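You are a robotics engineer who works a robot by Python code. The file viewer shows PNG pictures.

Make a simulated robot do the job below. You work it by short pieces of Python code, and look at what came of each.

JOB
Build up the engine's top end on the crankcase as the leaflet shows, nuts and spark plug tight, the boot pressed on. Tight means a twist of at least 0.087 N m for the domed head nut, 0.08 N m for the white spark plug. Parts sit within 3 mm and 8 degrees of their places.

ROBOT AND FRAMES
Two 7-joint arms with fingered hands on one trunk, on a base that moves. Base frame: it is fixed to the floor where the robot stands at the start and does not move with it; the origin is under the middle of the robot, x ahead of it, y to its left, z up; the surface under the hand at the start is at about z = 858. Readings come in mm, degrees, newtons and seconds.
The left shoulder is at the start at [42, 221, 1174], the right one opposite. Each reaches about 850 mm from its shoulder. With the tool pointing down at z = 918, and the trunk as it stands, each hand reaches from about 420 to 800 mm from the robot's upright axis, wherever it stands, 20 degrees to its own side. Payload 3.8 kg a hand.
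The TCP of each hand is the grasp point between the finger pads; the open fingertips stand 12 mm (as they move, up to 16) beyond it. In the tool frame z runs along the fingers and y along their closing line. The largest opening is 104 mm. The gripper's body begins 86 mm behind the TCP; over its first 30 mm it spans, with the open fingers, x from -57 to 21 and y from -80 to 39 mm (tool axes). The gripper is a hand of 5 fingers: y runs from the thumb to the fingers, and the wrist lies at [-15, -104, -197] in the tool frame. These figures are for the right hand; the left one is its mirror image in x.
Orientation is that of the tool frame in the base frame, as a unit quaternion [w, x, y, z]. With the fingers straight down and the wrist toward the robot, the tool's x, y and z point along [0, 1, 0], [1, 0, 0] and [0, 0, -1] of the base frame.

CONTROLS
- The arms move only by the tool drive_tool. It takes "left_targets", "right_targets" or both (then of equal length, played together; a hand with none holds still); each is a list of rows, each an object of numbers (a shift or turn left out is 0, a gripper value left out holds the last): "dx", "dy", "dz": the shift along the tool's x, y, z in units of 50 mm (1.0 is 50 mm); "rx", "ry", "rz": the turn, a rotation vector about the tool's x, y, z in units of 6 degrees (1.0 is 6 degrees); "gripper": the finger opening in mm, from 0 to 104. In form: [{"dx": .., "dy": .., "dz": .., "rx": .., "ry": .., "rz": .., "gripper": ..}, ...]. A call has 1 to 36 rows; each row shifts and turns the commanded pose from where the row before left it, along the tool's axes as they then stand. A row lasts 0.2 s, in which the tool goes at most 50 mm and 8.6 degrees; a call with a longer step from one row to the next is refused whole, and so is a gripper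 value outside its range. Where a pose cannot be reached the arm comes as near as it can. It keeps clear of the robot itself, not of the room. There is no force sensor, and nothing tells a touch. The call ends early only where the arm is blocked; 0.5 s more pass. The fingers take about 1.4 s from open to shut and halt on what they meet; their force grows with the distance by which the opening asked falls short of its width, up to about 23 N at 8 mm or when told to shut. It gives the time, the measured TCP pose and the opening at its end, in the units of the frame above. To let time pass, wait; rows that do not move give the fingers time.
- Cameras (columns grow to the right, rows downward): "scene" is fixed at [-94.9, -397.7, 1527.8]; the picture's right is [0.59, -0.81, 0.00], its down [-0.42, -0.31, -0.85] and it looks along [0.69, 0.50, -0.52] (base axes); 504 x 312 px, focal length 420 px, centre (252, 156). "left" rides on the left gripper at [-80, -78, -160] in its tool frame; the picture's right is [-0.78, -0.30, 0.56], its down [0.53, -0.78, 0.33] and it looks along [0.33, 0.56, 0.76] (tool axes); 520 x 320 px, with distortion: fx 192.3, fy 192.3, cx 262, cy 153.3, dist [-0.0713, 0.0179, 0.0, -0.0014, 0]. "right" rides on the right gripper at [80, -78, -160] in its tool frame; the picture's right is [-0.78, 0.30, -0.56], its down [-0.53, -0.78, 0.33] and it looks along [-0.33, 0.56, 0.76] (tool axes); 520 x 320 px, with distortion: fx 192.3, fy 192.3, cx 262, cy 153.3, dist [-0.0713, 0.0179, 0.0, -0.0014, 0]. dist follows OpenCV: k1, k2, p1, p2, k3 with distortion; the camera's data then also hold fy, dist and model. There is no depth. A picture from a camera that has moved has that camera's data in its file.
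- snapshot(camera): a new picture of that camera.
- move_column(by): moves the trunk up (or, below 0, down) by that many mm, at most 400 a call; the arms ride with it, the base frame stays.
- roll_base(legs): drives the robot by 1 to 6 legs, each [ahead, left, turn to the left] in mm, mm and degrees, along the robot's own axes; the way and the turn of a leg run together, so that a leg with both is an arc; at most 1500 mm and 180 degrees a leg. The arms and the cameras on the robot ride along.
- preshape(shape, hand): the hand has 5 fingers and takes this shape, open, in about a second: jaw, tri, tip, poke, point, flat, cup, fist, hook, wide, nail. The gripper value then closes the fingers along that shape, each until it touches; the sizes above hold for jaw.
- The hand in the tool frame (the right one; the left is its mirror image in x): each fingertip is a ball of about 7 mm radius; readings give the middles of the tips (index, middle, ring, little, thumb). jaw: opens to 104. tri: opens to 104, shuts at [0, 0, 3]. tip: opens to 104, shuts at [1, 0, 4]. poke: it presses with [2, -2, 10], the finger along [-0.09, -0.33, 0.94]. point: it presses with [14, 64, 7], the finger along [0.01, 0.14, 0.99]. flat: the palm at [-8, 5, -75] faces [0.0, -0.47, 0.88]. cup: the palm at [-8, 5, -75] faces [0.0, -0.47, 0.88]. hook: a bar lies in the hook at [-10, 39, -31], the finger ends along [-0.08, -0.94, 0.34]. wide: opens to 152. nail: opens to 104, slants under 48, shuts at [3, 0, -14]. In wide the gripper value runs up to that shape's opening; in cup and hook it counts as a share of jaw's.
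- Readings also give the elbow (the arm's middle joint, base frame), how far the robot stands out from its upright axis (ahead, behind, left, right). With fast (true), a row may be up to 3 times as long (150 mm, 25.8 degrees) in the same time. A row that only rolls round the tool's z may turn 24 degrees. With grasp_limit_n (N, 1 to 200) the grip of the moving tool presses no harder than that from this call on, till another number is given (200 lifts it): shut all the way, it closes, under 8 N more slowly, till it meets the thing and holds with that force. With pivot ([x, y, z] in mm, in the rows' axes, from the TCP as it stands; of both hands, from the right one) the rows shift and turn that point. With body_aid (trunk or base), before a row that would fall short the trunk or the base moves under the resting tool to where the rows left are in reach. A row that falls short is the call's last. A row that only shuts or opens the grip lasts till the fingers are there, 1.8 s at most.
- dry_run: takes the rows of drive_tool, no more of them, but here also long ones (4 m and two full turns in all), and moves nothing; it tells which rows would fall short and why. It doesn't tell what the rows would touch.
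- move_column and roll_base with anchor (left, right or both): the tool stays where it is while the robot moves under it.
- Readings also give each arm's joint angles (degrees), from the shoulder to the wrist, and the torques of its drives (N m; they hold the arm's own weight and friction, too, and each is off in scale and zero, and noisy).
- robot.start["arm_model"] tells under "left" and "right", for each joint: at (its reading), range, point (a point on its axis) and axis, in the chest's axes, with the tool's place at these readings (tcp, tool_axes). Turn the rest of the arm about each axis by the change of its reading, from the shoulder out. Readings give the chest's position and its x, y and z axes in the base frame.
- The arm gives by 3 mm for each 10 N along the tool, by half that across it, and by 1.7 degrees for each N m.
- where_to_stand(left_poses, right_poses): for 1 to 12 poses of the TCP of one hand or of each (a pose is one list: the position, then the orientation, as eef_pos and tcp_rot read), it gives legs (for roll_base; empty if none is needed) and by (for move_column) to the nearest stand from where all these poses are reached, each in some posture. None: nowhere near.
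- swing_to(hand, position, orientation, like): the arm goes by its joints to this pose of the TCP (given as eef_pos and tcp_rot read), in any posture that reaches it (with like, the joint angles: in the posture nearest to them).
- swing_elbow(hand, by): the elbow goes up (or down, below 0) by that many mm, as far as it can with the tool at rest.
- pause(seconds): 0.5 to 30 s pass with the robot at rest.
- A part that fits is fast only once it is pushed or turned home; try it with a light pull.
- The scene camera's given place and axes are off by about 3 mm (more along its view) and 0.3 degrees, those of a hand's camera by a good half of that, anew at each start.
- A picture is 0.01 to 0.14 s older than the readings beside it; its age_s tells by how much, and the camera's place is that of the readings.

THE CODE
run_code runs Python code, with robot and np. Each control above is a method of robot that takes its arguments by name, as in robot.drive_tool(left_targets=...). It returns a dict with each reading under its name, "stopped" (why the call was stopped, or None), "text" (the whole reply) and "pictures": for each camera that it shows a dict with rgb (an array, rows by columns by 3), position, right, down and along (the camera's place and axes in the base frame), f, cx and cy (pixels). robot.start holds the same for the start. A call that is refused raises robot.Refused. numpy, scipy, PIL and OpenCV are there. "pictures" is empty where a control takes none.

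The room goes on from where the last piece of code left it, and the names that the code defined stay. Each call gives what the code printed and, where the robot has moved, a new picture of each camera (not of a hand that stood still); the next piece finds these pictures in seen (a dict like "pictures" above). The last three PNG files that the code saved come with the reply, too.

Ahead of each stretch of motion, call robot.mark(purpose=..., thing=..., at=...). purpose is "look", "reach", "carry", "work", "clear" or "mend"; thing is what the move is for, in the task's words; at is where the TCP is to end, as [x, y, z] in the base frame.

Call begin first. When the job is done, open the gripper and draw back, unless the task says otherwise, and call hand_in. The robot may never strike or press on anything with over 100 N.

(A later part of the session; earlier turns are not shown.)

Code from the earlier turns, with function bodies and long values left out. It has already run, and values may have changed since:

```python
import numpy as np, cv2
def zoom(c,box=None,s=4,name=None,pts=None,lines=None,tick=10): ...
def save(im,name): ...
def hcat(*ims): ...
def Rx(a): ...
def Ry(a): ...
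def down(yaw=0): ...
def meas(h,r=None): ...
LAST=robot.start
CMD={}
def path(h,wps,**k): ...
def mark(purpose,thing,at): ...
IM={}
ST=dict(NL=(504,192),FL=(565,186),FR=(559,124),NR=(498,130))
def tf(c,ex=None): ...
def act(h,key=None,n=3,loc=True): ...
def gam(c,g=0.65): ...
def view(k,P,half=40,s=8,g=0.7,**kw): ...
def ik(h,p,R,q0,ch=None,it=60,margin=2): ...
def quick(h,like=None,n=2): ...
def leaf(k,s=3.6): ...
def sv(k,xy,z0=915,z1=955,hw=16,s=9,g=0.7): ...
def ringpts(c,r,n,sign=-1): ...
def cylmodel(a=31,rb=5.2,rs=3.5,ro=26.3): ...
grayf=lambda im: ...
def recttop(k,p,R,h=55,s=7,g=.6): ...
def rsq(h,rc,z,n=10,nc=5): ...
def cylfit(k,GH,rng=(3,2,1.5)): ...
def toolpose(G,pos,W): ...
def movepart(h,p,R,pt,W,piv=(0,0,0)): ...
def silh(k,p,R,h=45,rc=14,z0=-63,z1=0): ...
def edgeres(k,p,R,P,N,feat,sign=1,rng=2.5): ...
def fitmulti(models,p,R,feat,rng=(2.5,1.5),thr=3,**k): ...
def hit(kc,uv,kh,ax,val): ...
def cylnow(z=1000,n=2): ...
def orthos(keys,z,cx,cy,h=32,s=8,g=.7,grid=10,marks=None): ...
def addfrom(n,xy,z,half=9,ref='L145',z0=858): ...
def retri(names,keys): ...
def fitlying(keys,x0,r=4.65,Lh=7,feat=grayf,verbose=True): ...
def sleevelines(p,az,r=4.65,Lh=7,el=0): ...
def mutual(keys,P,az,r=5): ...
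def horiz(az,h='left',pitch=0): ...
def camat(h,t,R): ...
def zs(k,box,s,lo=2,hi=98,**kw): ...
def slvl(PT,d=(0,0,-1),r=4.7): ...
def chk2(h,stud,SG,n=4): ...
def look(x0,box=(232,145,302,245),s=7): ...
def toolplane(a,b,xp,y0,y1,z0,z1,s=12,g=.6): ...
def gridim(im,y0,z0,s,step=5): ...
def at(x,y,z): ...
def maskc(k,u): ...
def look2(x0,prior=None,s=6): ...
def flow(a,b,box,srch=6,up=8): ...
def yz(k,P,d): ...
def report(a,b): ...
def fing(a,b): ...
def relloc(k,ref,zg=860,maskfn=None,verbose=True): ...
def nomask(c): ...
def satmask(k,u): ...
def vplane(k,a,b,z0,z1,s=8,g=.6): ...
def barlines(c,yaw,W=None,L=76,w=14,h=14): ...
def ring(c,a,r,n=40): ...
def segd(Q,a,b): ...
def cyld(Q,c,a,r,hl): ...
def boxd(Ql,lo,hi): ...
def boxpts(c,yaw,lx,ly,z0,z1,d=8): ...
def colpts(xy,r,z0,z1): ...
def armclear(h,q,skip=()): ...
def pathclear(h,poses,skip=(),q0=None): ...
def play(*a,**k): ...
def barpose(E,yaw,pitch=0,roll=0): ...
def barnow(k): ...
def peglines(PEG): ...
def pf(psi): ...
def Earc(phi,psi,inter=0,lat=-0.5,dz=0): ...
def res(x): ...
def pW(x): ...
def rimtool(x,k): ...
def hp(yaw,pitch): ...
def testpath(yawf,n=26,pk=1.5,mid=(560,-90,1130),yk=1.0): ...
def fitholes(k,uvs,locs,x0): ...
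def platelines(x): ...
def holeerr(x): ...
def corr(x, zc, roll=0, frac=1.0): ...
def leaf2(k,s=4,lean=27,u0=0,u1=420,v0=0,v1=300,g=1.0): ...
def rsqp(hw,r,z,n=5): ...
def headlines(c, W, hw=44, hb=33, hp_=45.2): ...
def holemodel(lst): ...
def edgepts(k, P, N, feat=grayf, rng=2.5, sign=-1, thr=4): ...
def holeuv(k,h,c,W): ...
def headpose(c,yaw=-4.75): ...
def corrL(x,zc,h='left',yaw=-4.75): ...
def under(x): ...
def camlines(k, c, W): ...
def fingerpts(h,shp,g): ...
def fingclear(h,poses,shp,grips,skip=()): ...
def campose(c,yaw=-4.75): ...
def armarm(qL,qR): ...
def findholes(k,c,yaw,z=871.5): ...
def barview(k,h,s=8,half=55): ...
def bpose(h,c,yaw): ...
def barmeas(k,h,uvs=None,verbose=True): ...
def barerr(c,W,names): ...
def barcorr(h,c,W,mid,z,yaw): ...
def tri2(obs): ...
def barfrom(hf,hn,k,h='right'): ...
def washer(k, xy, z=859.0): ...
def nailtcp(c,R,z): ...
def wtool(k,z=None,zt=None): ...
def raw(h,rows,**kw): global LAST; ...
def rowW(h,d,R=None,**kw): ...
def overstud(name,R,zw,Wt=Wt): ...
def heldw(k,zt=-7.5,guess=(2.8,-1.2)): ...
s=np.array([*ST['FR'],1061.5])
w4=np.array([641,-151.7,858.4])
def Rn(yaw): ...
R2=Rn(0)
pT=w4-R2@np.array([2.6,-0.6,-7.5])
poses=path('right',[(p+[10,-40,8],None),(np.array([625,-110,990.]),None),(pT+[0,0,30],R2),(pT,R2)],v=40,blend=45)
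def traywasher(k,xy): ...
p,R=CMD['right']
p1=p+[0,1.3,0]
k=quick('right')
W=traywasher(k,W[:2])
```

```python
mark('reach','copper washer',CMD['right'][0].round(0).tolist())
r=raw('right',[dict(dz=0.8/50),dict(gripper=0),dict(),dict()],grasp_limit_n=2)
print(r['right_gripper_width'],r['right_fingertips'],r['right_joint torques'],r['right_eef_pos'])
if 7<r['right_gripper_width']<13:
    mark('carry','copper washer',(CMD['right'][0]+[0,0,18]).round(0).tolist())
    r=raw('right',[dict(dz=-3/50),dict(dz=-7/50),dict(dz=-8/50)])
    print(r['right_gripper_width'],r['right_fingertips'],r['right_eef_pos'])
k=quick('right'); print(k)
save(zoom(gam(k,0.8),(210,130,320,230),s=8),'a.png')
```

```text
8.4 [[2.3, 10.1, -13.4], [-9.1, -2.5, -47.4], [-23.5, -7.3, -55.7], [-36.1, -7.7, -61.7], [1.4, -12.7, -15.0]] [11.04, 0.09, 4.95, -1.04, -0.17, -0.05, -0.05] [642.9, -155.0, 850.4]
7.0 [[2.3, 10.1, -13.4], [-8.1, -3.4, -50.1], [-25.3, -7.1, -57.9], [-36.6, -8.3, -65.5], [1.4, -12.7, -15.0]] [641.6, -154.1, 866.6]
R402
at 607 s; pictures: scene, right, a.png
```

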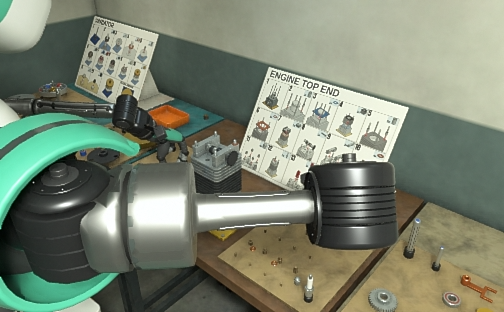

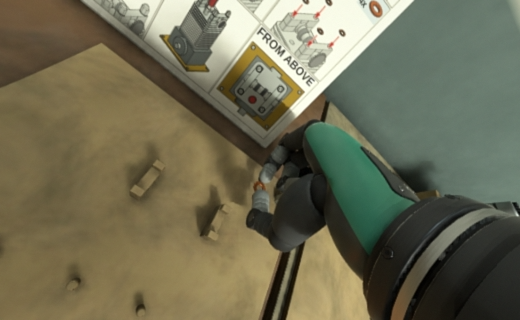

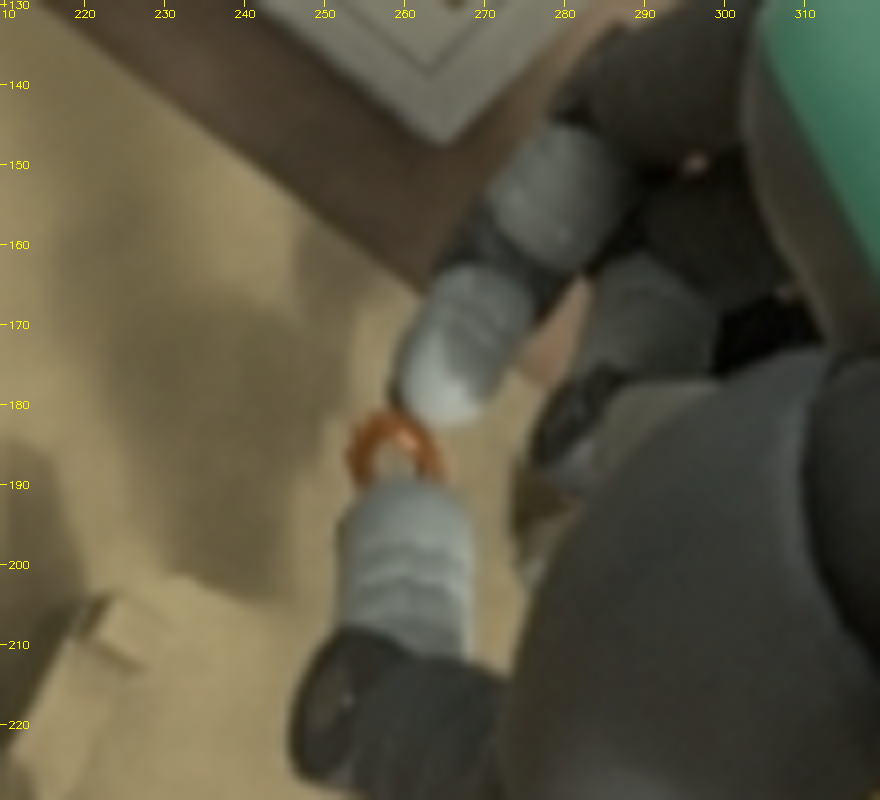

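```python
W,Wt,q=heldw('R402'); print(W,Wt,q)
def carryw(name,yaw,via,Wt,zw=1067.5,corr=(-1.3,0.4,0.8),do=True):
    p,R=CMD['right']; R2=Rn(yaw)
    pT=overstud(name,R2,zw,Wt)+np.array(corr)
    wps=[(p+[0,0,50],None)]+[(np.array(v,float),None) for v in via]+[(pT+[4,-22,22],R2),(pT,R2)]
    poses=path('right',wps,v=32,blend=40)
    pc=pathclear('right',poses); aa=armarm(np.array(LAST['left_joint angles']),pc[1])
    print(len(poses),pc,aa,pT)
    return poses,pT
poses,pT=carryw('FL',-10,[(615,-40,1050)],Wt)
```

```text
[ 639.78 -151.78  874.1 ] [ 2.35 -1.79 -7.51] (np.float64(6.96), 18, 0.13)
16 ((66.2, 'body', 'leaflet', 0, 0.0), array([ 112.,   15., -111.,   96., -111.,   73.,  -84.])) 68 [ 563.58  183.31 1060.81]
at 607 s; pictures: none, as the robot has not moved
```

```python
mark('carry','copper washer',pT.round(0).tolist())
r=play({'right':poses},{'right':[0]*len(poses)})
def wlook(name):
    k=act('right'); s=np.array([*ST[name],1061.5])
    W,Wt_,q=heldw(k); print(W,Wt_,q, 'off',W[:2]-ST[name],LAST['right_gripper_width'])
    L=[ring(s,np.array([0,0,1.]),2.0),ring(s-[0,0,10.8],np.array([0,0,1.]),2.75),ring(W+[0,0,0.6],np.array([0,0,1.]),7)]
    save(hcat(view(k,s,half=20,s=14,lines=L),view(k,s,half=20,s=14)),'a.png')
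    return W
W=wlook('FL')
```

```text
right pos [ 565.2  184.  1060.8] err [ 1.62  0.69 -0.01] rot err [-0.    0.42  0.02] grip 6.9 nail q [ 112.   15. -111.   95. -111.   73.  -84.]
t 611.0 stopped None
R403 n 75 ex [-0.15  0.21 -0.43  0.01  0.15  0.04] sd [0.16 0.12 0.17] med 0.13
   R403 tool [ 565.05  184.21 1060.37] - cmd [ 1.48  0.9  -0.44] rot [ 0.14  0.46 -0.09]
[ 562.61  186.25 1067.87] [ 1.59 -2.76 -7.5 ] (np.float64(7.58), 17, 0.28) off [-0.85  0.7 ] 6.9
at 611 s; pictures: scene, right, a.png
```

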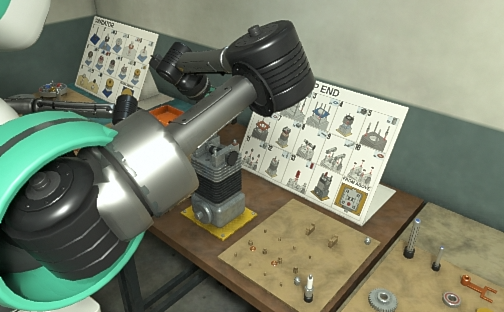

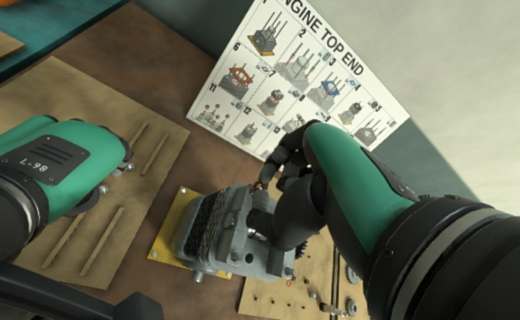

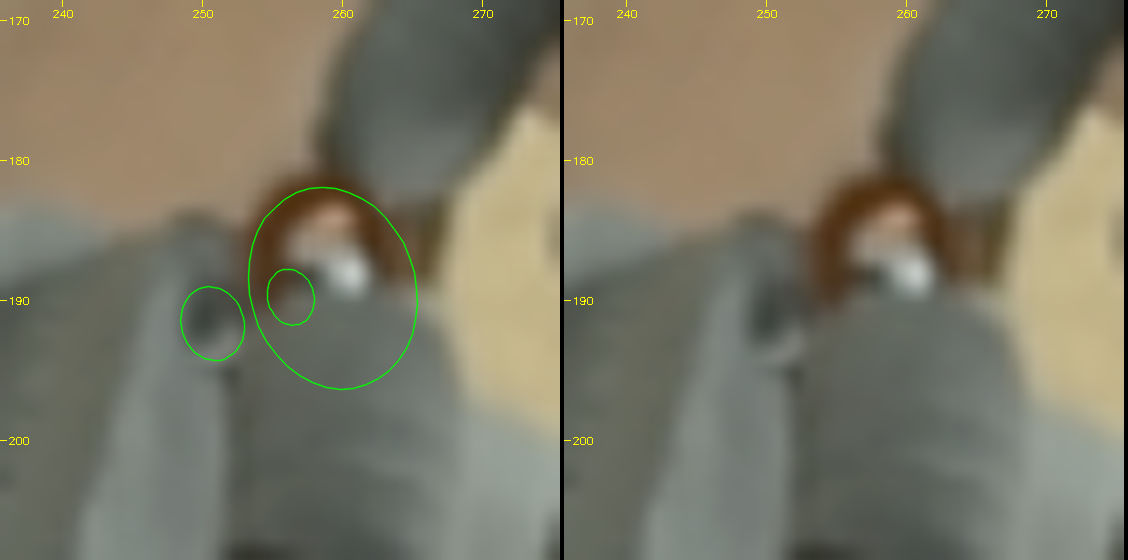

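```python
def wlook(name,Wt):
    k=act('right'); s=np.array([*ST[name],1061.5]); p,R=tf(k)[:2]
    W=p+R@Wt; print('W',W,'off',W[:2]-ST[name],LAST['right_gripper_width'])
    L=[ring(s,np.array([0,0,1.]),2.0),ring(s-[0,0,10.8],np.array([0,0,1.]),2.75),ring(W+[0,0,0.6],np.array([0,0,1.]),7),ring(W+[0,0,0.6],np.array([0,0,1.]),3.5)]
    save(hcat(view(k,s,half=20,s=14,lines=L),view(k,s,half=20,s=14)),'a.png')
    return W
Wt=np.array([2.7,-1.8,-7.5])
p,R=CMD['right']
p1=p+[-0.2,-1.5,-6.0]
mark('carry','copper washer',p1.round(0).tolist())
r=play({'right':[(p+[-0.2,-1.4,-2.5],R),(p1,R)]},{'right':[0,0]})
W=wlook('FL',Wt)
```

```text
right pos [ 563.8  181.  1054.4] err [ 0.42 -0.81 -0.41] rot err [0.07 0.33 0.1 ] grip 6.9 nail q [ 112.   15. -112.   96. -112.   72.  -84.]
t 611.8 stopped None
R404 n 75 ex [ 0.87  0.31  0.14 -0.04  0.2  -0.02] sd [0.15 0.12 0.17] med 0.11
   R404 tool [ 564.67  181.31 1054.54] - cmd [ 1.29 -0.5  -0.27] rot [0.23 0.35 0.  ]
W [ 563.34  184.27 1062.04] off [-0.12 -1.28] 6.9
at 612 s; pictures: scene, right, a.png
```

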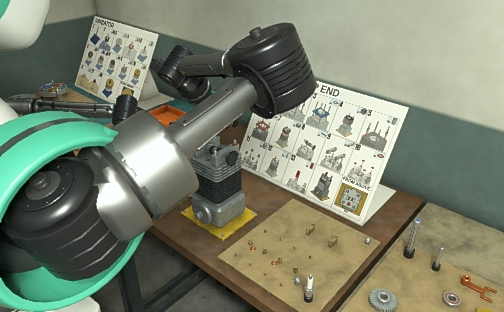

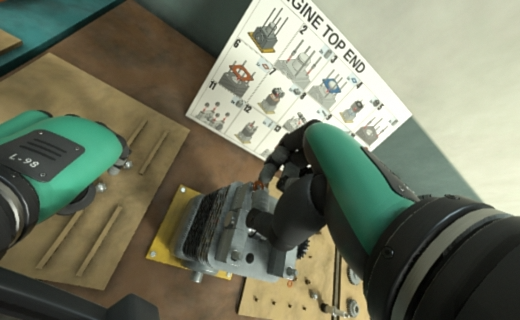

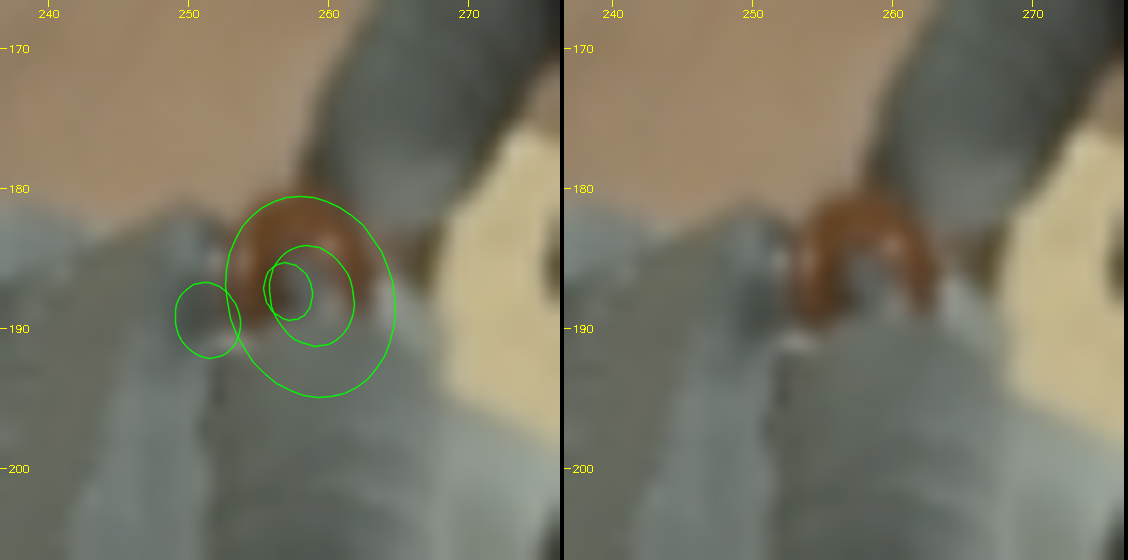

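```python
p,R=CMD['right']
mark('carry','copper washer',(p+[0,0.5,-7.5]).round(0).tolist())
r=play({'right':[(p+[0,0.5,-dz],R) for dz in (2,4.5,7.5)]},{'right':[0]*3})
W=wlook('FL',np.array([3.4,-1.6,-7.5]))
```

```text
right pos [ 564.1  181.  1046.3] err [ 0.72 -1.31 -1.01] rot err [0.16 0.4  0.1 ] grip 7.5 nail q [ 111.   15. -112.   95. -112.   72.  -84.]
t 612.6 stopped None
R405 n 77 ex [ 1.24  0.7  -0.18 -0.07  0.07 -0.13] sd [0.15 0.11 0.16] med 0.13
   R405 tool [ 565.34  181.7  1046.12] - cmd [ 1.96 -0.61 -1.19] rot [0.23 0.39 0.03]
W [ 564.34  185.31 1053.62] off [ 0.88 -0.23] 7.5
at 613 s; pictures: scene, right, a.png
```

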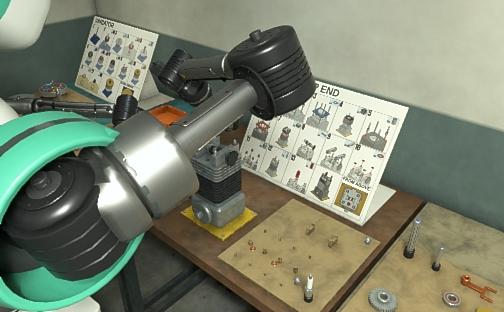

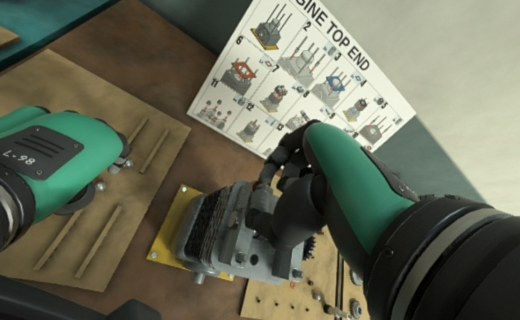

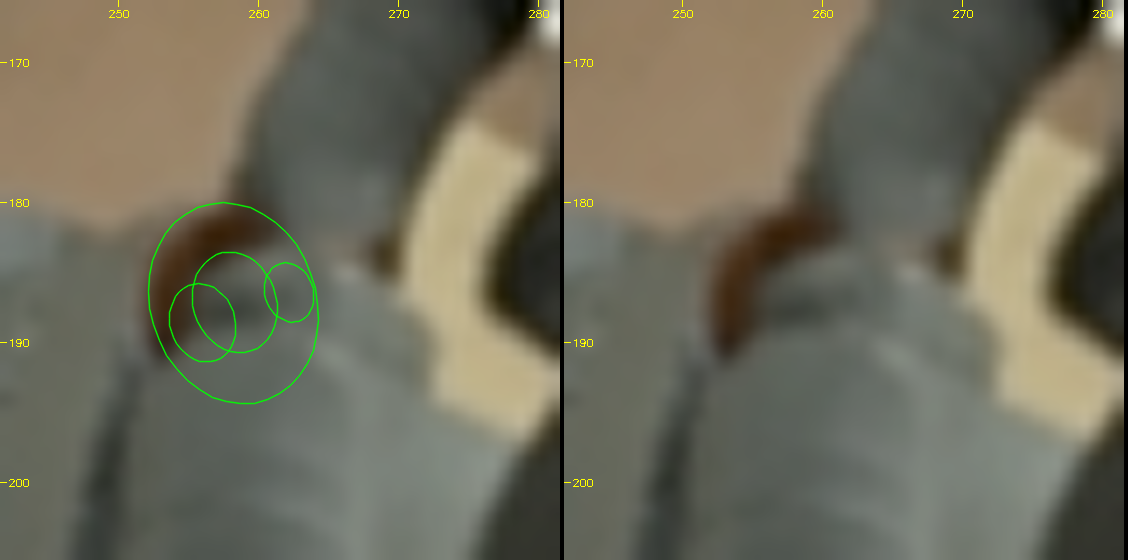

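```python
p,R=CMD['right']
mark('clear','copper washer',(p+[0,0,22]).round(0).tolist())
r=raw('right',[dict(gripper=20),dict(),dict(dz=-8/50),dict(dz=-14/50)],grasp_limit_n=8)
k=act('right')
save(view(k,np.array([*ST['FL'],1055]),half=25,s=12),'a.png')
w1=np.array([476.1,12.6,858.4]); w2=np.array([467,-50.8,858.4])
p,R=CMD['right']
for yaw in (-10,0,5):
    R2=Rn(yaw)
    pT=w1-R2@np.array([2.6,-0.6,-7.5]); pT[2]=859
    poses=path('right',[(p+[-15,-60,10],None),(np.array([495,15,1060.]),None),(pT+[0,-8,90],R2),(pT+[0,0,30],R2),(pT,R2)],v=40,blend=45)
    print(yaw,len(poses),pathclear('right',poses),pT)
q0=np.array(LAST['right_joint angles'])
for yaw in (30,45,57,-110,-123):
    R2=Rn(yaw); pp=w2-R2@np.array([2.6,-0.6,-7.5])
    q,e=ik('right',pp,R2,q0); print(yaw,q.round(0),e,armclear('right',q))
print([ (j['range']) for j in robot.start['arm_model']['right']['joints']] if 'joints' in robot.start['arm_model']['right'] else robot.start['arm_model']['right'])
```

```text
(365.1, 'upper', 'plug'), (367.8, 'body', 'boot'), (391.1, 'fore1', 'nb'), (405.8, 'fore1', 'camshaft'), (411.6, 'fore1', 'barR'), (412.1, 'fore1', 'head'), (414.6, 'fore1', 'studs'), (426.2, 'fore1', 'cyl'), (441.0, 'j7', 'boot'), (454.0, 'camera', 'boot'), (459.8, 'upper', 'barR'), (462.0, 'upper', 'studs'), (462.8, 'upper', 'head'), (464.7, 'upper', 'camshaft'), (467.6, 'fore1', 'barL'), (472.1, 'fore1', 'leaflet'), (480.2, 'upper', 'cyl'), (480.9, 'elbow', 'camshaft'), (481.4, 'elbow', 'nb'), (484.7, 'upper', 'nb'), (485.4, 'elbow', 'barR'), (486.5, 'elbow', 'studs'), (490.1, 'elbow', 'head'), (497.9, 'upper', 'barL'), (500.9, 'wrist', 'boot'), (509.0, 'elbow', 'cyl'), (510.3, 'fore', 'boot'), (536.5, 'elbow', 'barL'), (551.3, 'elbow', 'leaflet'), (568.3, 'upper', 'leaflet'), (692.3, 'fore1', 'boot'),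 (723.8, 'upper', 'boot'), (771.0, 'elbow', 'boot')]
57 [ 106.   58. -145.  110. -113.    9. -170.] 0.10221564033238854 [(33.5, 'body', 'plug'), (36.9, 'j7', 'plug'), (70.9, 'camera', 'plug'), (85.9, 'wrist', 'plug'), (89.9, 'fore', 'plug'), (113.3, 'body', 'cyl'), (113.9, 'body', 'head'), (118.1, 'body', 'camshaft'), (126.3, 'body', 'studs'), (134.3, 'body', 'barR'), (177.8, 'j7', 'cyl'), (177.8, 'j7', 'head'), (178.1, 'j7', 'camshaft'), (190.8, 'j7', 'studs'), (191.5, 'j7', 'barR'), (192.0, 'body', 'barL'), (201.1, 'camera', 'head'), (201.6, 'body', 'leaflet'), (202.1, 'camera', 'cyl'), (212.2, 'camera', 'barR'), (212.3, 'camera', 'camshaft'), (217.7, 'camera', 'studs'), (226.6, 'wrist', 'head'), (229.6, 'wrist', 'camshaft'), (231.2, 'wrist', 'cyl'), (234.6, 'fore', 'camshaft'), (234.9, 'wrist', 'barR'), (235.3, 'fore', 'head'), (240.5, 'fore', 'cyl'), (241.2, 'wrist', 'studs'), (242.7, 'fore', 'barR'), (243.6, 'body', 'nb'), (248.5, 'fore', 'studs'), (251.9, 'j7', 'barL'), (255.8, 'j7', 'nb'), (261.1, 'fore1', 'plug'), (263.6, 'j7', 'leaflet'), (265.3, 'camera', 'barL'), (268.5, 'wrist', 'nb'), (286.6, 'fore', 'nb'), (286.9, 'camera', 'nb'), (294.2, 'wrist', 'barL'), (303.6, 'fore', 'barL'), (307.0, 'camera', 'leaflet'), (307.0, 'wrist', 'leaflet'), (326.3, 'fore', 'leaflet'), (354.3, 'elbow', 'plug'), (359.5, 'body', 'boot'), (363.4, 'upper', 'plug'), (387.9, 'fore1', 'nb'), (397.5, 'fore1', 'camshaft'), (403.5, 'fore1', 'barR'), (404.5, 'fore1', 'head'), (406.3, 'fore1', 'studs'), (419.2, 'fore1', 'cyl'), (433.2, 'j7', 'boot'), (457.0, 'upper', 'barR'), (459.1, 'upper', 'studs'), (459.4, 'fore1', 'barL'), (459.6, 'camera', 'boot'), (460.2, 'upper', 'head'), (461.2, 'upper', 'camshaft'), (465.3, 'fore1', 'leaflet'), (472.1, 'elbow', 'camshaft'), (476.8, 'elbow', 'barR'),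 (477.7, 'elbow', 'studs'), (477.8, 'elbow', 'nb'), (477.8, 'upper', 'cyl'), (482.1, 'elbow', 'head'), (483.5, 'upper', 'nb'), (495.2, 'upper', 'barL'), (495.2, 'wrist', 'boot'), (501.5, 'elbow', 'cyl'), (503.8, 'fore', 'boot'), (527.7, 'elbow', 'barL'), (542.7, 'elbow', 'leaflet'), (559.9, 'upper', 'leaflet'), (685.0, 'fore1', 'boot'), (721.6, 'upper', 'boot'), (762.8, 'elbow', 'boot')]
-110 [  96.   24. -131.   89.  -90.   88.   -6.] 0.0001536686593898387 [(28.2, 'wrist', 'camshaft'), (29.6, 'wrist', 'head'), (32.2, 'fore', 'camshaft'), (34.7, 'wrist', 'barR'), (40.9, 'fore', 'head'), (41.0, 'wrist', 'studs'), (43.8, 'fore', 'barR'), (46.0, 'j7', 'camshaft'), (48.1, 'fore', 'studs'), (48.3, 'j7', 'head'), (49.3, 'wrist', 'cyl'), (51.3, 'j7', 'cyl'), (59.7, 'fore', 'cyl'), (59.9, 'j7', 'studs'), (62.4, 'j7', 'barR'), (63.9, 'body', 'plug'), (81.7, 'camera', 'camshaft'), (85.4, 'camera', 'head'), (86.6, 'camera', 'cyl'), (91.2, 'body', 'cyl'), (91.8, 'body', 'head'), (94.4, 'wrist', 'barL'), (94.6, 'camera', 'barR'), (97.4, 'camera', 'studs'), (99.4, 'body', 'camshaft'), (106.0, 'body', 'studs'), (106.1, 'fore', 'barL'), (115.1, 'body', 'barR'), (120.9, 'j7', 'barL'), (136.7, 'j7', 'plug'), (155.9, 'camera', 'barL'), (169.8, 'body', 'barL'), (174.5, 'camera', 'leaflet'), (179.8, 'camera', 'plug'), (196.3, 'fore', 'plug'), (207.9, 'wrist', 'plug'), (213.6, 'fore1', 'plug'), (220.2, 'fore1', 'camshaft'), (225.8, 'body', 'leaflet'), (227.9, 'fore1', 'barR'), (228.1, 'fore1', 'studs'), (235.0, 'fore1', 'head'), (243.2, 'j7', 'leaflet'), (248.7, 'wrist', 'leaflet'), (253.5, 'elbow', 'plug'), (256.8, 'fore1', 'cyl'), (264.8, 'body', 'nb'), (267.4, 'fore', 'leaflet'), (277.7, 'camera', 'nb'), (279.5, 'upper', 'plug'), (281.6, 'fore1', 'barL'), (308.9, 'j7', 'nb'), (310.6, 'wrist',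 'boot'), (312.8, 'j7', 'boot'), (316.4, 'fore', 'boot'), (318.1, 'elbow', 'camshaft'), (321.5, 'elbow', 'studs'), (322.4, 'upper', 'camshaft'), (323.1, 'elbow', 'barR'), (327.7, 'upper', 'barR'), (327.7, 'upper', 'studs'), (332.1, 'elbow', 'head'), (335.0, 'upper', 'head'), (338.9, 'camera', 'boot'), (340.5, 'body', 'boot'), (344.4, 'wrist', 'nb'), (346.8, 'fore1', 'nb'), (349.4, 'fore', 'nb'), (354.7, 'elbow', 'cyl'), (356.8, 'upper', 'cyl'), (359.5, 'fore1', 'leaflet'), (369.0, 'elbow', 'barL'), (378.0, 'upper', 'barL'), (384.5, 'elbow', 'nb'), (407.4, 'upper', 'nb'), (431.5, 'elbow', 'leaflet'), (436.7, 'upper', 'leaflet'), (514.8, 'fore1', 'boot'), (609.3, 'elbow', 'boot'), (614.8, 'upper', 'boot')]
-123 [ 100.   18. -138.   84.  -75.   83.   -1.] 2.0387400377677946e-06 [(20.1, 'wrist', 'camshaft'), (29.8, 'wrist', 'head'), (32.5, 'wrist', 'barR'), (34.6, 'fore', 'camshaft'), (36.8, 'wrist', 'studs'), (44.6, 'j7', 'camshaft'), (45.8, 'fore', 'head'), (48.9, 'fore', 'barR'), (49.4, 'wrist', 'cyl'), (50.8, 'j7', 'head'), (54.5, 'j7', 'cyl'), (55.6, 'fore', 'studs'), (61.5, 'body', 'plug'), (62.1, 'j7', 'studs'), (63.0, 'j7', 'barR'), (63.5, 'fore', 'cyl'), (79.6, 'body', 'cyl'), (80.3, 'body', 'head'), (82.3, 'camera', 'camshaft'), (88.0, 'camera', 'head'), (88.9, 'camera', 'cyl'), (92.5, 'body', 'camshaft'), (94.7, 'wrist', 'barL'), (94.9, 'body', 'studs'), (99.0, 'camera', 'studs'), (100.2, 'camera', 'barR'), (105.3, 'body', 'barR'), (111.2, 'fore', 'barL'), (122.8, 'j7', 'barL'), (137.9, 'j7', 'plug'), (159.5, 'body', 'barL'), (160.5, 'camera', 'barL'), (164.1, 'camera', 'leaflet'), (181.3, 'camera', 'plug'), (203.9, 'fore', 'plug'), (206.2, 'wrist', 'plug'), (212.6, 'fore1', 'camshaft'), (213.5, 'body', 'leaflet'), (219.6, 'fore1', 'studs'), (220.6, 'fore1', 'barR'),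 (226.3, 'wrist', 'leaflet'), (229.0, 'fore1', 'head'), (230.3, 'fore1', 'plug'), (232.1, 'j7', 'leaflet'), (245.5, 'fore', 'leaflet'), (251.8, 'camera', 'nb'), (253.8, 'fore1', 'cyl'), (269.5, 'elbow', 'plug'), (272.0, 'body', 'nb'), (272.4, 'fore1', 'barL'), (295.5, 'upper', 'plug'), (300.0, 'j7', 'nb'), (304.8, 'wrist', 'boot'), (307.4, 'elbow', 'camshaft'), (308.8, 'elbow', 'studs'), (311.4, 'elbow', 'barR'), (311.6, 'j7', 'boot'), (312.4, 'upper', 'camshaft'), (316.1, 'fore', 'boot'), (316.3, 'upper', 'studs'), (317.2, 'upper', 'barR'), (321.5, 'elbow', 'head'), (325.9, 'upper', 'head'), (328.5, 'wrist', 'nb'), (329.8, 'body', 'boot'), (342.4, 'fore', 'nb'), (344.7, 'camera', 'boot'), (348.4, 'elbow', 'cyl'), (350.4, 'upper', 'cyl'), (354.0, 'elbow', 'barL'), (355.1, 'fore1', 'leaflet'), (355.3, 'fore1', 'nb'), (365.1, 'upper', 'barL'), (396.9, 'elbow', 'nb'), (421.4, 'upper', 'nb'), (428.7, 'elbow', 'leaflet'), (437.2, 'upper', 'leaflet'), (507.6, 'fore1', 'boot'), (595.3, 'elbow', 'boot'), (604.2, 'upper', 'boot')]
{'at': [104.8, 33.49, -54.49, 106.91, -108.9, 113.43, -118.01], 'range': [[-66.0, 170.0], [-23.0, 147.0], [-147.0, 147.0], [2.0, 144.0], [-164.0, 164.0], [-115.0, 115.0], [-172.0, 172.0]], 'point': [[39.7, -152.1, 0.2], [39.7, -221.2, 0.2], [110.3, -269.5, 18.9], [283.6, -362.2, 82.5], [312.9, -287.0, 155.8], [321.6, -106.4, 286.3], [359.5, -106.4, 246.4]], 'axis': [[0.0, -1.0, -0.0001], [0.2557, 0.0001, -0.9667], [0.8062, -0.5519, 0.2132], [-0.518, -0.4844, 0.7049], [0.0389, 0.81, 0.5852], [-0.6406, 0.4697, -0.6075], [0.6882, 0.0002, -0.7255]], 'slides': [False, False, False, False, False, False, False], 'tcp': [447.7, -91.3, 102.1], 'tool_axes': [[-0.0001, 1.0, 0.0002], [0.9936, 0.0001, 0.113], [0.113, 0.0002, -0.9936]]}
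at 615 s; pictures: scene, right, a.png
```

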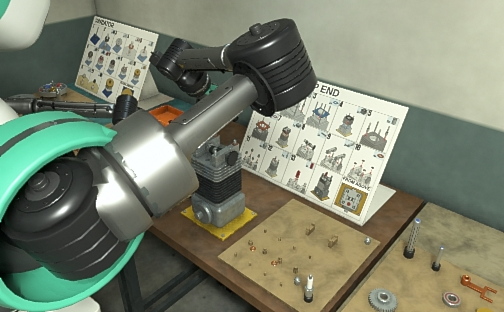

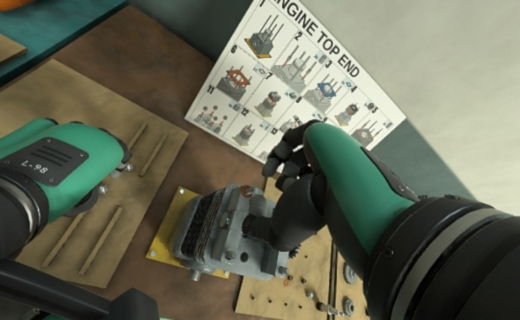

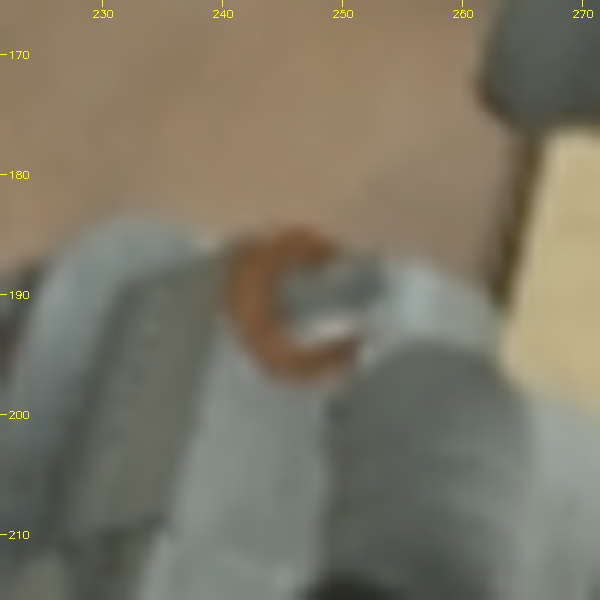

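```python
p,R=CMD['right']
for yaw in (-10,0,5):
    R2=Rn(yaw)
    pT=w1-R2@np.array([2.6,-0.6,-7.5]); pT[2]=859
    poses=path('right',[(p+[-15,-60,10],None),(np.array([495,15,1060.]),None),(pT+[0,-8,90],R2),(pT+[0,0,30],R2),(pT,R2)],v=40,blend=45)
    print(yaw,len(poses),pathclear('right',poses),pT)
for yaw in (30,45,52):
    R2=Rn(yaw); pp=w2-R2@np.array([2.6,-0.6,-7.5])
    q,e=ik('right',pp,R2,q0); print(yaw,q.round(0),e,armclear('right',q)[:2])
```

```text
-10 11 ((53.1, 'camera', 'head', 10, 0.0), array([  96.,   42., -131.,  118., -151.,   63.,  -67.])) [476.3    9.92 859.  ]
0 11 ((70.7, 'camera', 'head', 10, 0.0), array([  96.,   46., -131.,  119., -155.,   56.,  -76.])) [476.77  10.   859.  ]
5 11 ((73.2, 'body', 'camshaft', 9, 0.0), array([  96.,   48., -131.,  118., -156.,   52.,  -81.])) [476.99  10.07 859.  ]
30 [  99.   64. -135.  115. -147.   23. -121.] 0.0001084658716393134 [(11.1, 'body', 'plug'), (34.0, 'j7', 'plug')]
45 [ 104.   61. -142.  110. -115.   12. -161.] 0.0003904380051697926 [(22.8, 'body', 'plug'), (29.9, 'j7', 'plug')]
52 [ 106.   59. -145.  110. -110.   10. -170.] 0.04998585713765019 [(28.6, 'body', 'plug'), (33.2, 'j7', 'plug')]
at 615 s; pictures: none, as the robot has not moved
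```

```python
R2=Rn(-10)
pT=w1-R2@np.array([2.6,-0.6,-7.5]); pT[2]=859
poses=path('right',[(p+[-15,-60,10],None),(np.array([495,15,1060.]),None),(pT+[0,-8,90],R2),(pT+[0,0,30],R2),(pT,R2)],v=40,blend=45)
print(np.array([q[0] for q in poses]).round(0))
mark('reach','copper washer',pT.round(0).tolist())
r=play({'right':poses},{'right':[20]*len(poses)})
k=quick('right')
W=traywasher(k,w1[:2])
save(zoom(gam(k,0.8),(210,130,320,230),s=8),'a.png')
```

```text
[[ 558.  163. 1073.]
 [ 548.  125. 1077.]
 [ 532.   89. 1073.]
 [ 514.   53. 1067.]
 [ 499.   25. 1053.]
 [ 489.   11. 1023.]
 [ 482.    6.  984.]
 [ 477.    4.  945.]
 [ 476.    8.  905.]
 [ 476.   10.  873.]
 [ 476.   10.  859.]]
right pos [476.6   9.  856.8] err [ 0.3  -0.92 -2.2 ] rot err [0.16 0.4  0.18] grip 20.4 nail q [  96.   43. -131.  118. -151.   63.  -68.]
t 617.4 stopped None
washer (array([475.32,  12.82, 859.  ]), np.float64(6.89), 24, 0.21) tool [ 3.55 -1.91 -1.6 ]
at 617 s; pictures: scene, right, a.png
```

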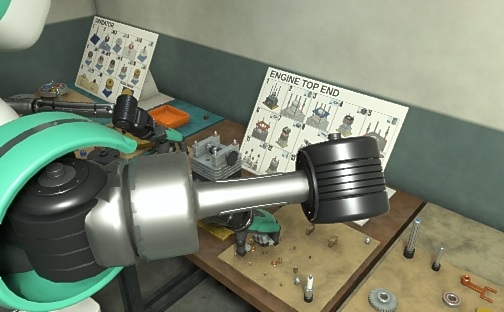

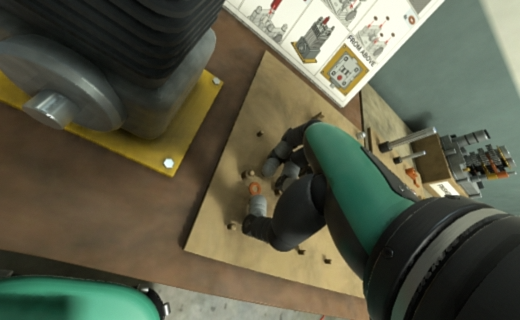

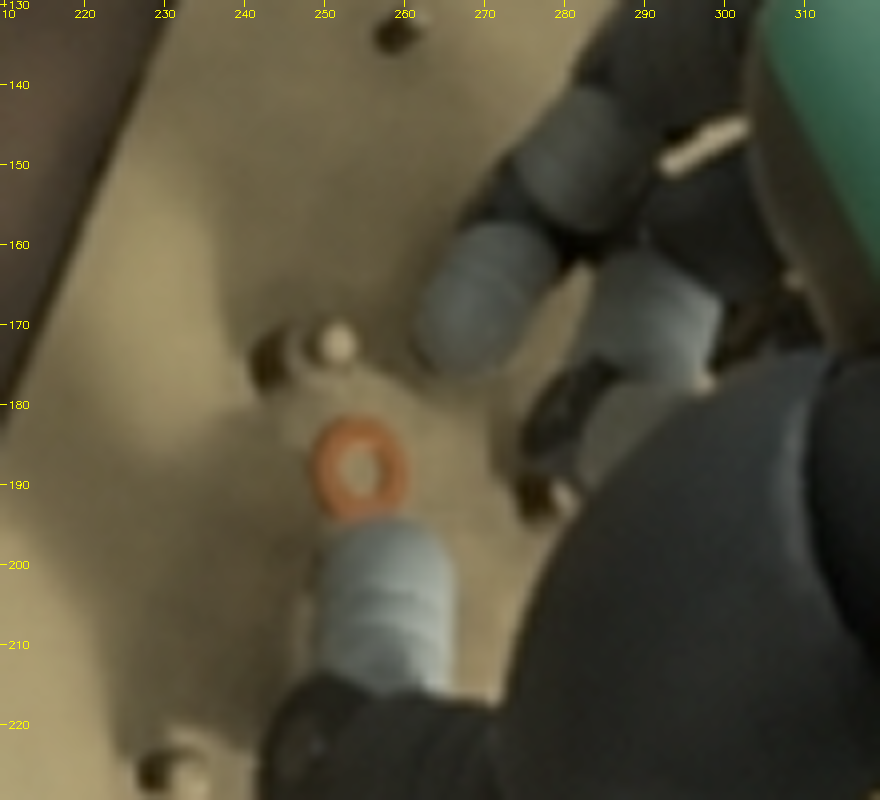

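```python
p,R=CMD['right']
p1=p+R@np.array([0.9,-1.0,0]); p1[2]=850.2
mark('reach','copper washer',p1.round(0).tolist())
r=play({'right':[(np.array([p1[0],p1[1],854.]),R),(p1+[0,0,1],R),(p1,R)]},{'right':[20]*3})
k=quick('right'); W=traywasher(k,W[:2]); print(LAST['right_fingertips'],LAST['right_joint torques'])
save(zoom(gam(k,0.8),(210,130,320,230),s=8),'a.png')
```

```text
right pos [475.    9.1 850.7] err [-0.48 -1.88  0.5 ] rot err [0.15 0.24 0.18] grip 20.4 nail q [  94.   42. -131.  117. -152.   63.  -67.]
t 618.4 stopped None
washer (array([475.01,  10.89, 859.  ]), np.float64(7.07), 24, 0.11) tool [ 1.78 -0.27 -7.7 ]
[[3.6, 17.8, -13.3], [-7.9, -4.2, -46.5], [-25.2, -6.6, -56.6], [-36.4, -7.3, -61.6], [3.5, -18.3, -14.9]] [10.11, 0.28, 6.11, 0.85, -0.51, 0.12, -0.02]
at 618 s; pictures: scene, right, a.png
```

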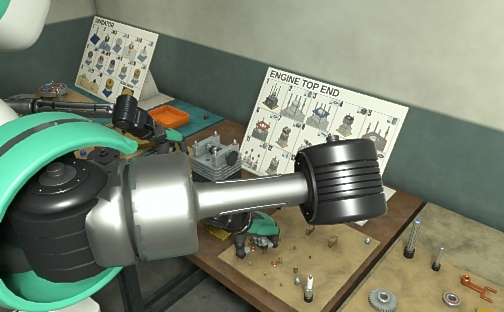

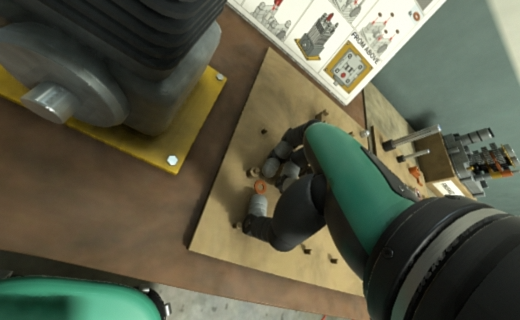

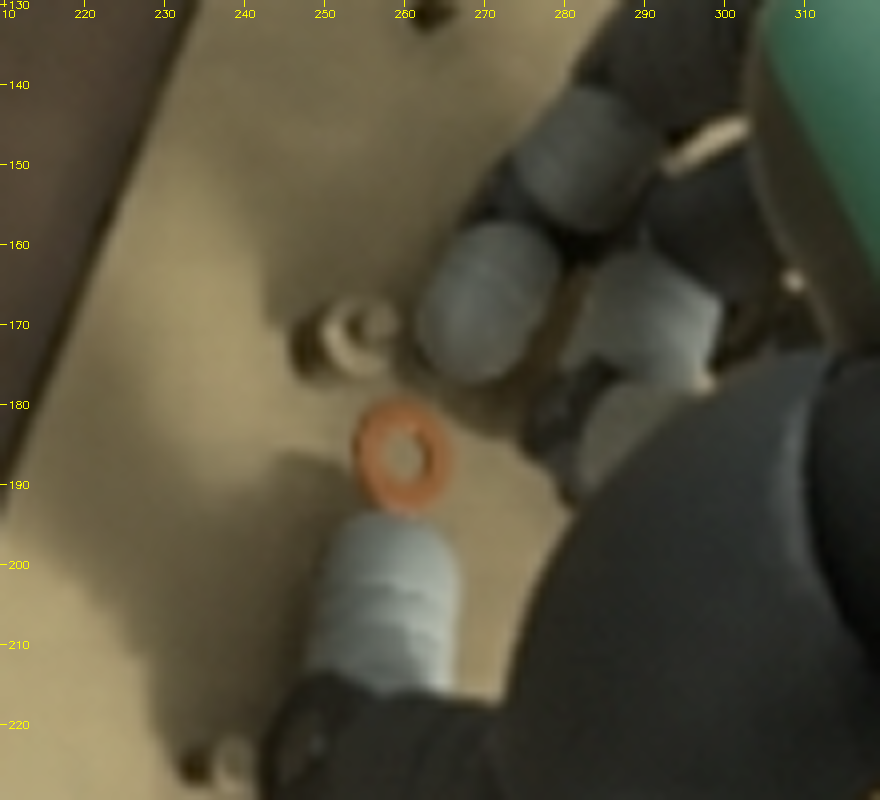

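```python
def pinchw(dx=0,dz=0.8):
    mark('reach','copper washer',CMD['right'][0].round(0).tolist())
    r=raw('right',[dict(dx=dx/50,dz=dz/50),dict(gripper=0),dict(),dict()],grasp_limit_n=2)
    print(r['right_gripper_width'],r['right_fingertips'],r['right_joint torques'],r['right_eef_pos'])
    if 7<r['right_gripper_width']<13:
        mark('carry','copper washer',(CMD['right'][0]+[0,0,18]).round(0).tolist())
        r=raw('right',[dict(dz=-3/50),dict(dz=-7/50),dict(dz=-8/50)])
        print(r['right_gripper_width'],r['right_fingertips'],r['right_eef_pos'])
    k=quick('right'); print(k)
    save(zoom(gam(k,0.8),(210,130,320,230),s=8),'a.png'); return k
k=pinchw(-0.5,0.7)
print(heldw(k))
```

```text
10.3 [[4.0, 9.5, -14.9], [-7.4, -2.0, -47.9], [-24.3, -7.1, -57.0], [-35.9, -8.1, -62.6], [3.6, -13.4, -16.0]] [9.65, -0.38, 5.31, 1.01, -0.26, 0.07, 0.0] [475.6, 10.0, 850.0]
7.0 [[2.9, 10.0, -13.7], [-8.0, -3.8, -51.1], [-25.3, -6.8, -57.8], [-36.2, -7.5, -63.7], [2.5, -13.6, -14.7]] [475.5, 8.6, 867.5]
R409
(array([474.49,  13.44, 875.01]), array([ 4.62, -1.81, -7.5 ]), (np.float64(7.15), 19, 0.1))
at 621 s; pictures: scene, right, a.png
```

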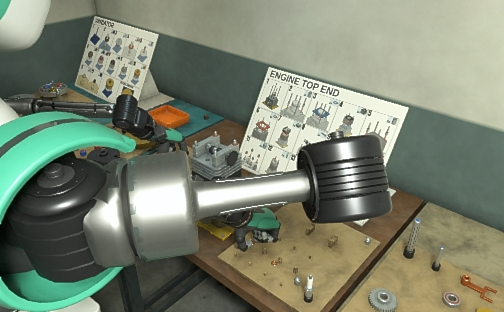

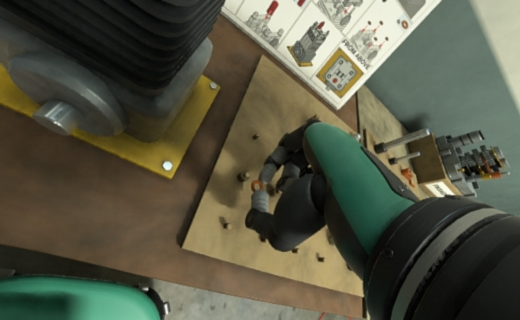

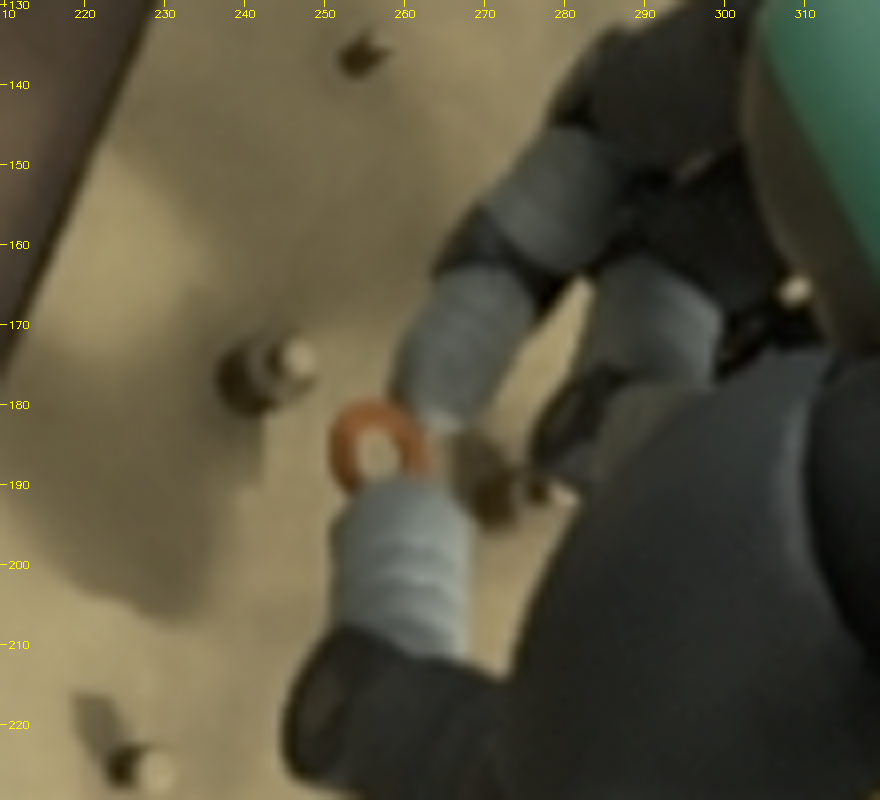

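```python
k=quick('right'); print(heldw(k), LAST['time_s'])
save(zoom(gam(k,0.8),(235,165,285,205),s=14),'a.png')
```

```text
(array([474.49,  13.56, 875.01]), array([ 4.74, -1.83, -7.5 ]), (np.float64(7.15), 18, 0.07)) 620.7
at 621 s; pictures: a.png
```

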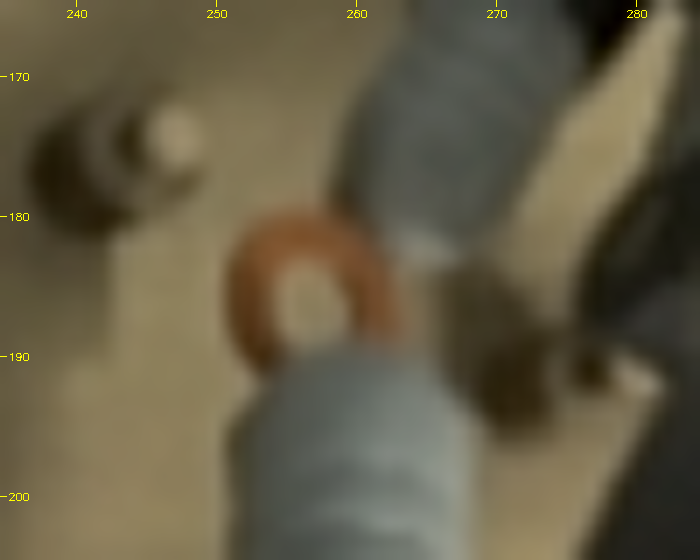

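```python
p,R=CMD['right']
mark('carry','copper washer',[497,125,1061])
r=play({'right':[(p+[0,0,dz],R) for dz in (8,18,25)]},{'right':[0]*3})
k=quick('right'); print(heldw(k), LAST['time_s'])
save(zoom(gam(k,0.8),(235,165,285,205),s=14),'a.png')
```

```text
right pos [474.8   9.  892.8] err [-0.44 -1.52  0.3 ] rot err [0.07 0.33 0.02] grip 7.0 nail q [ 101.   45. -130.  122. -147.   64.  -70.]
t 621.7 stopped None
(array([473.98,  14.14, 900.31]), array([ 4.95, -1.68, -7.49]), (np.float64(6.97), 21, 0.2)) 621.7
at 622 s; pictures: scene, right, a.png
```

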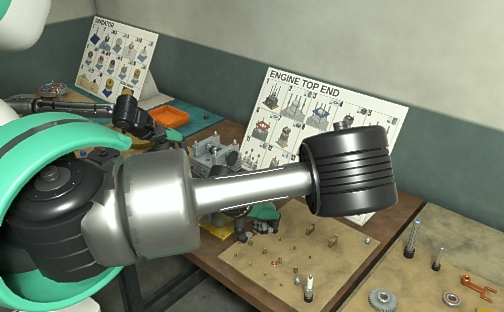

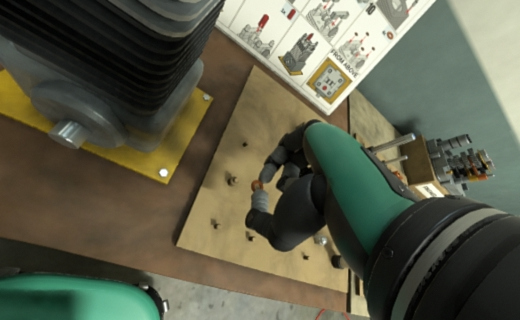

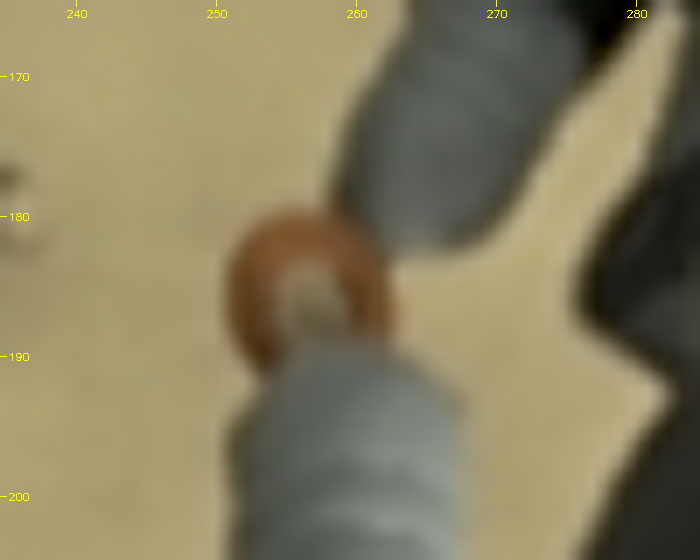

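```python
Wt=np.array([5.4,-1.7,-7.5])
p,R=CMD['right']
pT=overstud('NR',R,1066,Wt)+[-1.2,0.5,0.6]
poses=path('right',[(np.array([482,25,1030.]),R),(pT+[-3,-32,20],R),(pT,R)],v=42,blend=35)
print(np.array([q[0] for q in poses]).round(0)); pc=pathclear('right',poses); print(pc,armarm(np.array(LAST['left_joint angles']),pc[1]))
```

```text
[[ 476.   13.  912.]
 [ 478.   17.  951.]
 [ 480.   21.  989.]
 [ 483.   30. 1025.]
 [ 487.   55. 1052.]
 [ 492.   86. 1073.]
 [ 495.  112. 1066.]
 [ 496.  123. 1059.]]
((65.7, 'camera', 'barR', 0, 0.0), array([ 117.,   29., -113.,  118., -115.,   76.,  -77.])) 86
at 622 s; pictures: none, as the robot has not moved
```

```python
mark('carry','copper washer',pT.round(0).tolist())
r=play({'right':poses},{'right':[0]*len(poses)})
W=wlook('NR',Wt); print(heldw(list(IM)[-1]) if False else '')
```

```text
right pos [ 499.4  123.8 1059.5] err [3.43 0.41 0.38] rot err [-0.09  0.35  0.18] grip 7.4 nail q [ 116.   29. -112.  117. -114.   76.  -78.]
t 623.8 stopped None
R412 n 87 ex [-0.07 -0.46  0.25 -0.02  0.1  -0.1 ] sd [0.15 0.16 0.23] med 0.12
   R412 tool [ 499.33  123.34 1059.75] - cmd [ 3.35 -0.05  0.64] rot [ 0.18  0.44 -0.01]
W [ 498.58  128.94 1067.26] off [2.21 0.43] 7.4
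at 624 s; pictures: scene, right, a.png
```

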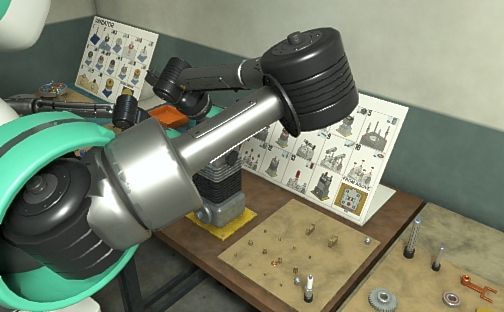

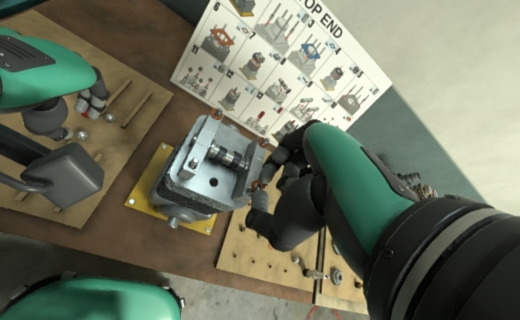

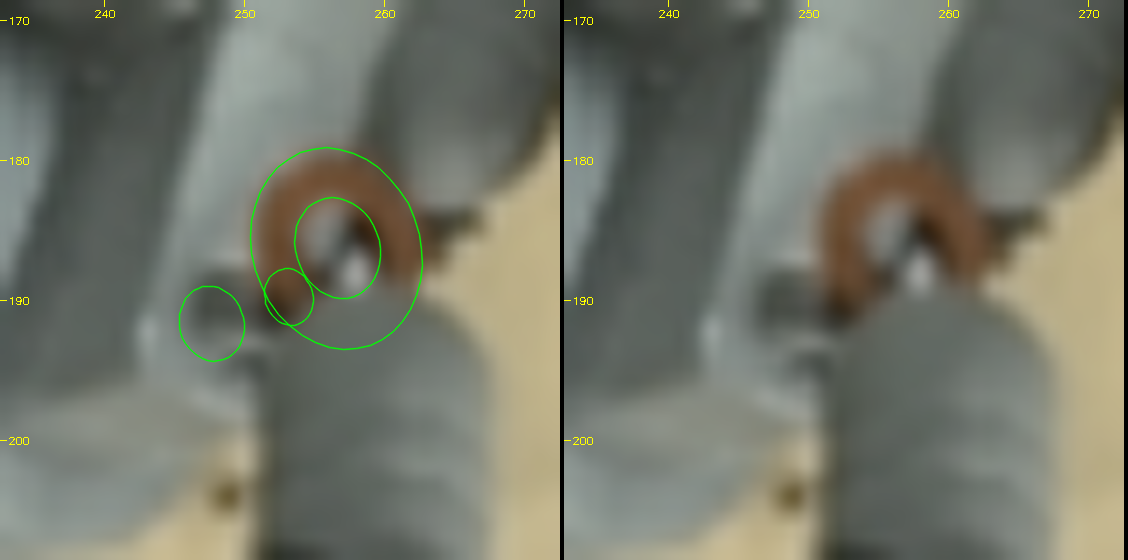

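```python
p,R=CMD['right']
p1=p+[-1.8,-0.2,-4.8]
mark('carry','copper washer',p1.round(0).tolist())
r=play({'right':[(p+[-1.7,-0.2,-2.0],R),(p1,R)]},{'right':[0,0]})
W=wlook('NR',Wt)
```

```text
right pos [ 496.1  122.1 1054.1] err [ 1.93 -1.09 -0.22] rot err [-0.02  0.26  0.18] grip 7.3 nail q [ 115.   30. -113.  118. -115.   76.  -77.]
t 624.6 stopped None
R413 n 86 ex [ 0.24  0.61  0.6   0.03  0.11 -0.04] sd [0.15 0.17 0.24] med 0.12
   R413 tool [ 496.34  122.71 1054.7 ] - cmd [ 2.17 -0.48  0.38] rot [0.29 0.38 0.03]
W [ 495.59  128.29 1062.21] off [-0.79 -0.22] 7.3
at 625 s; pictures: scene, right, a.png
```

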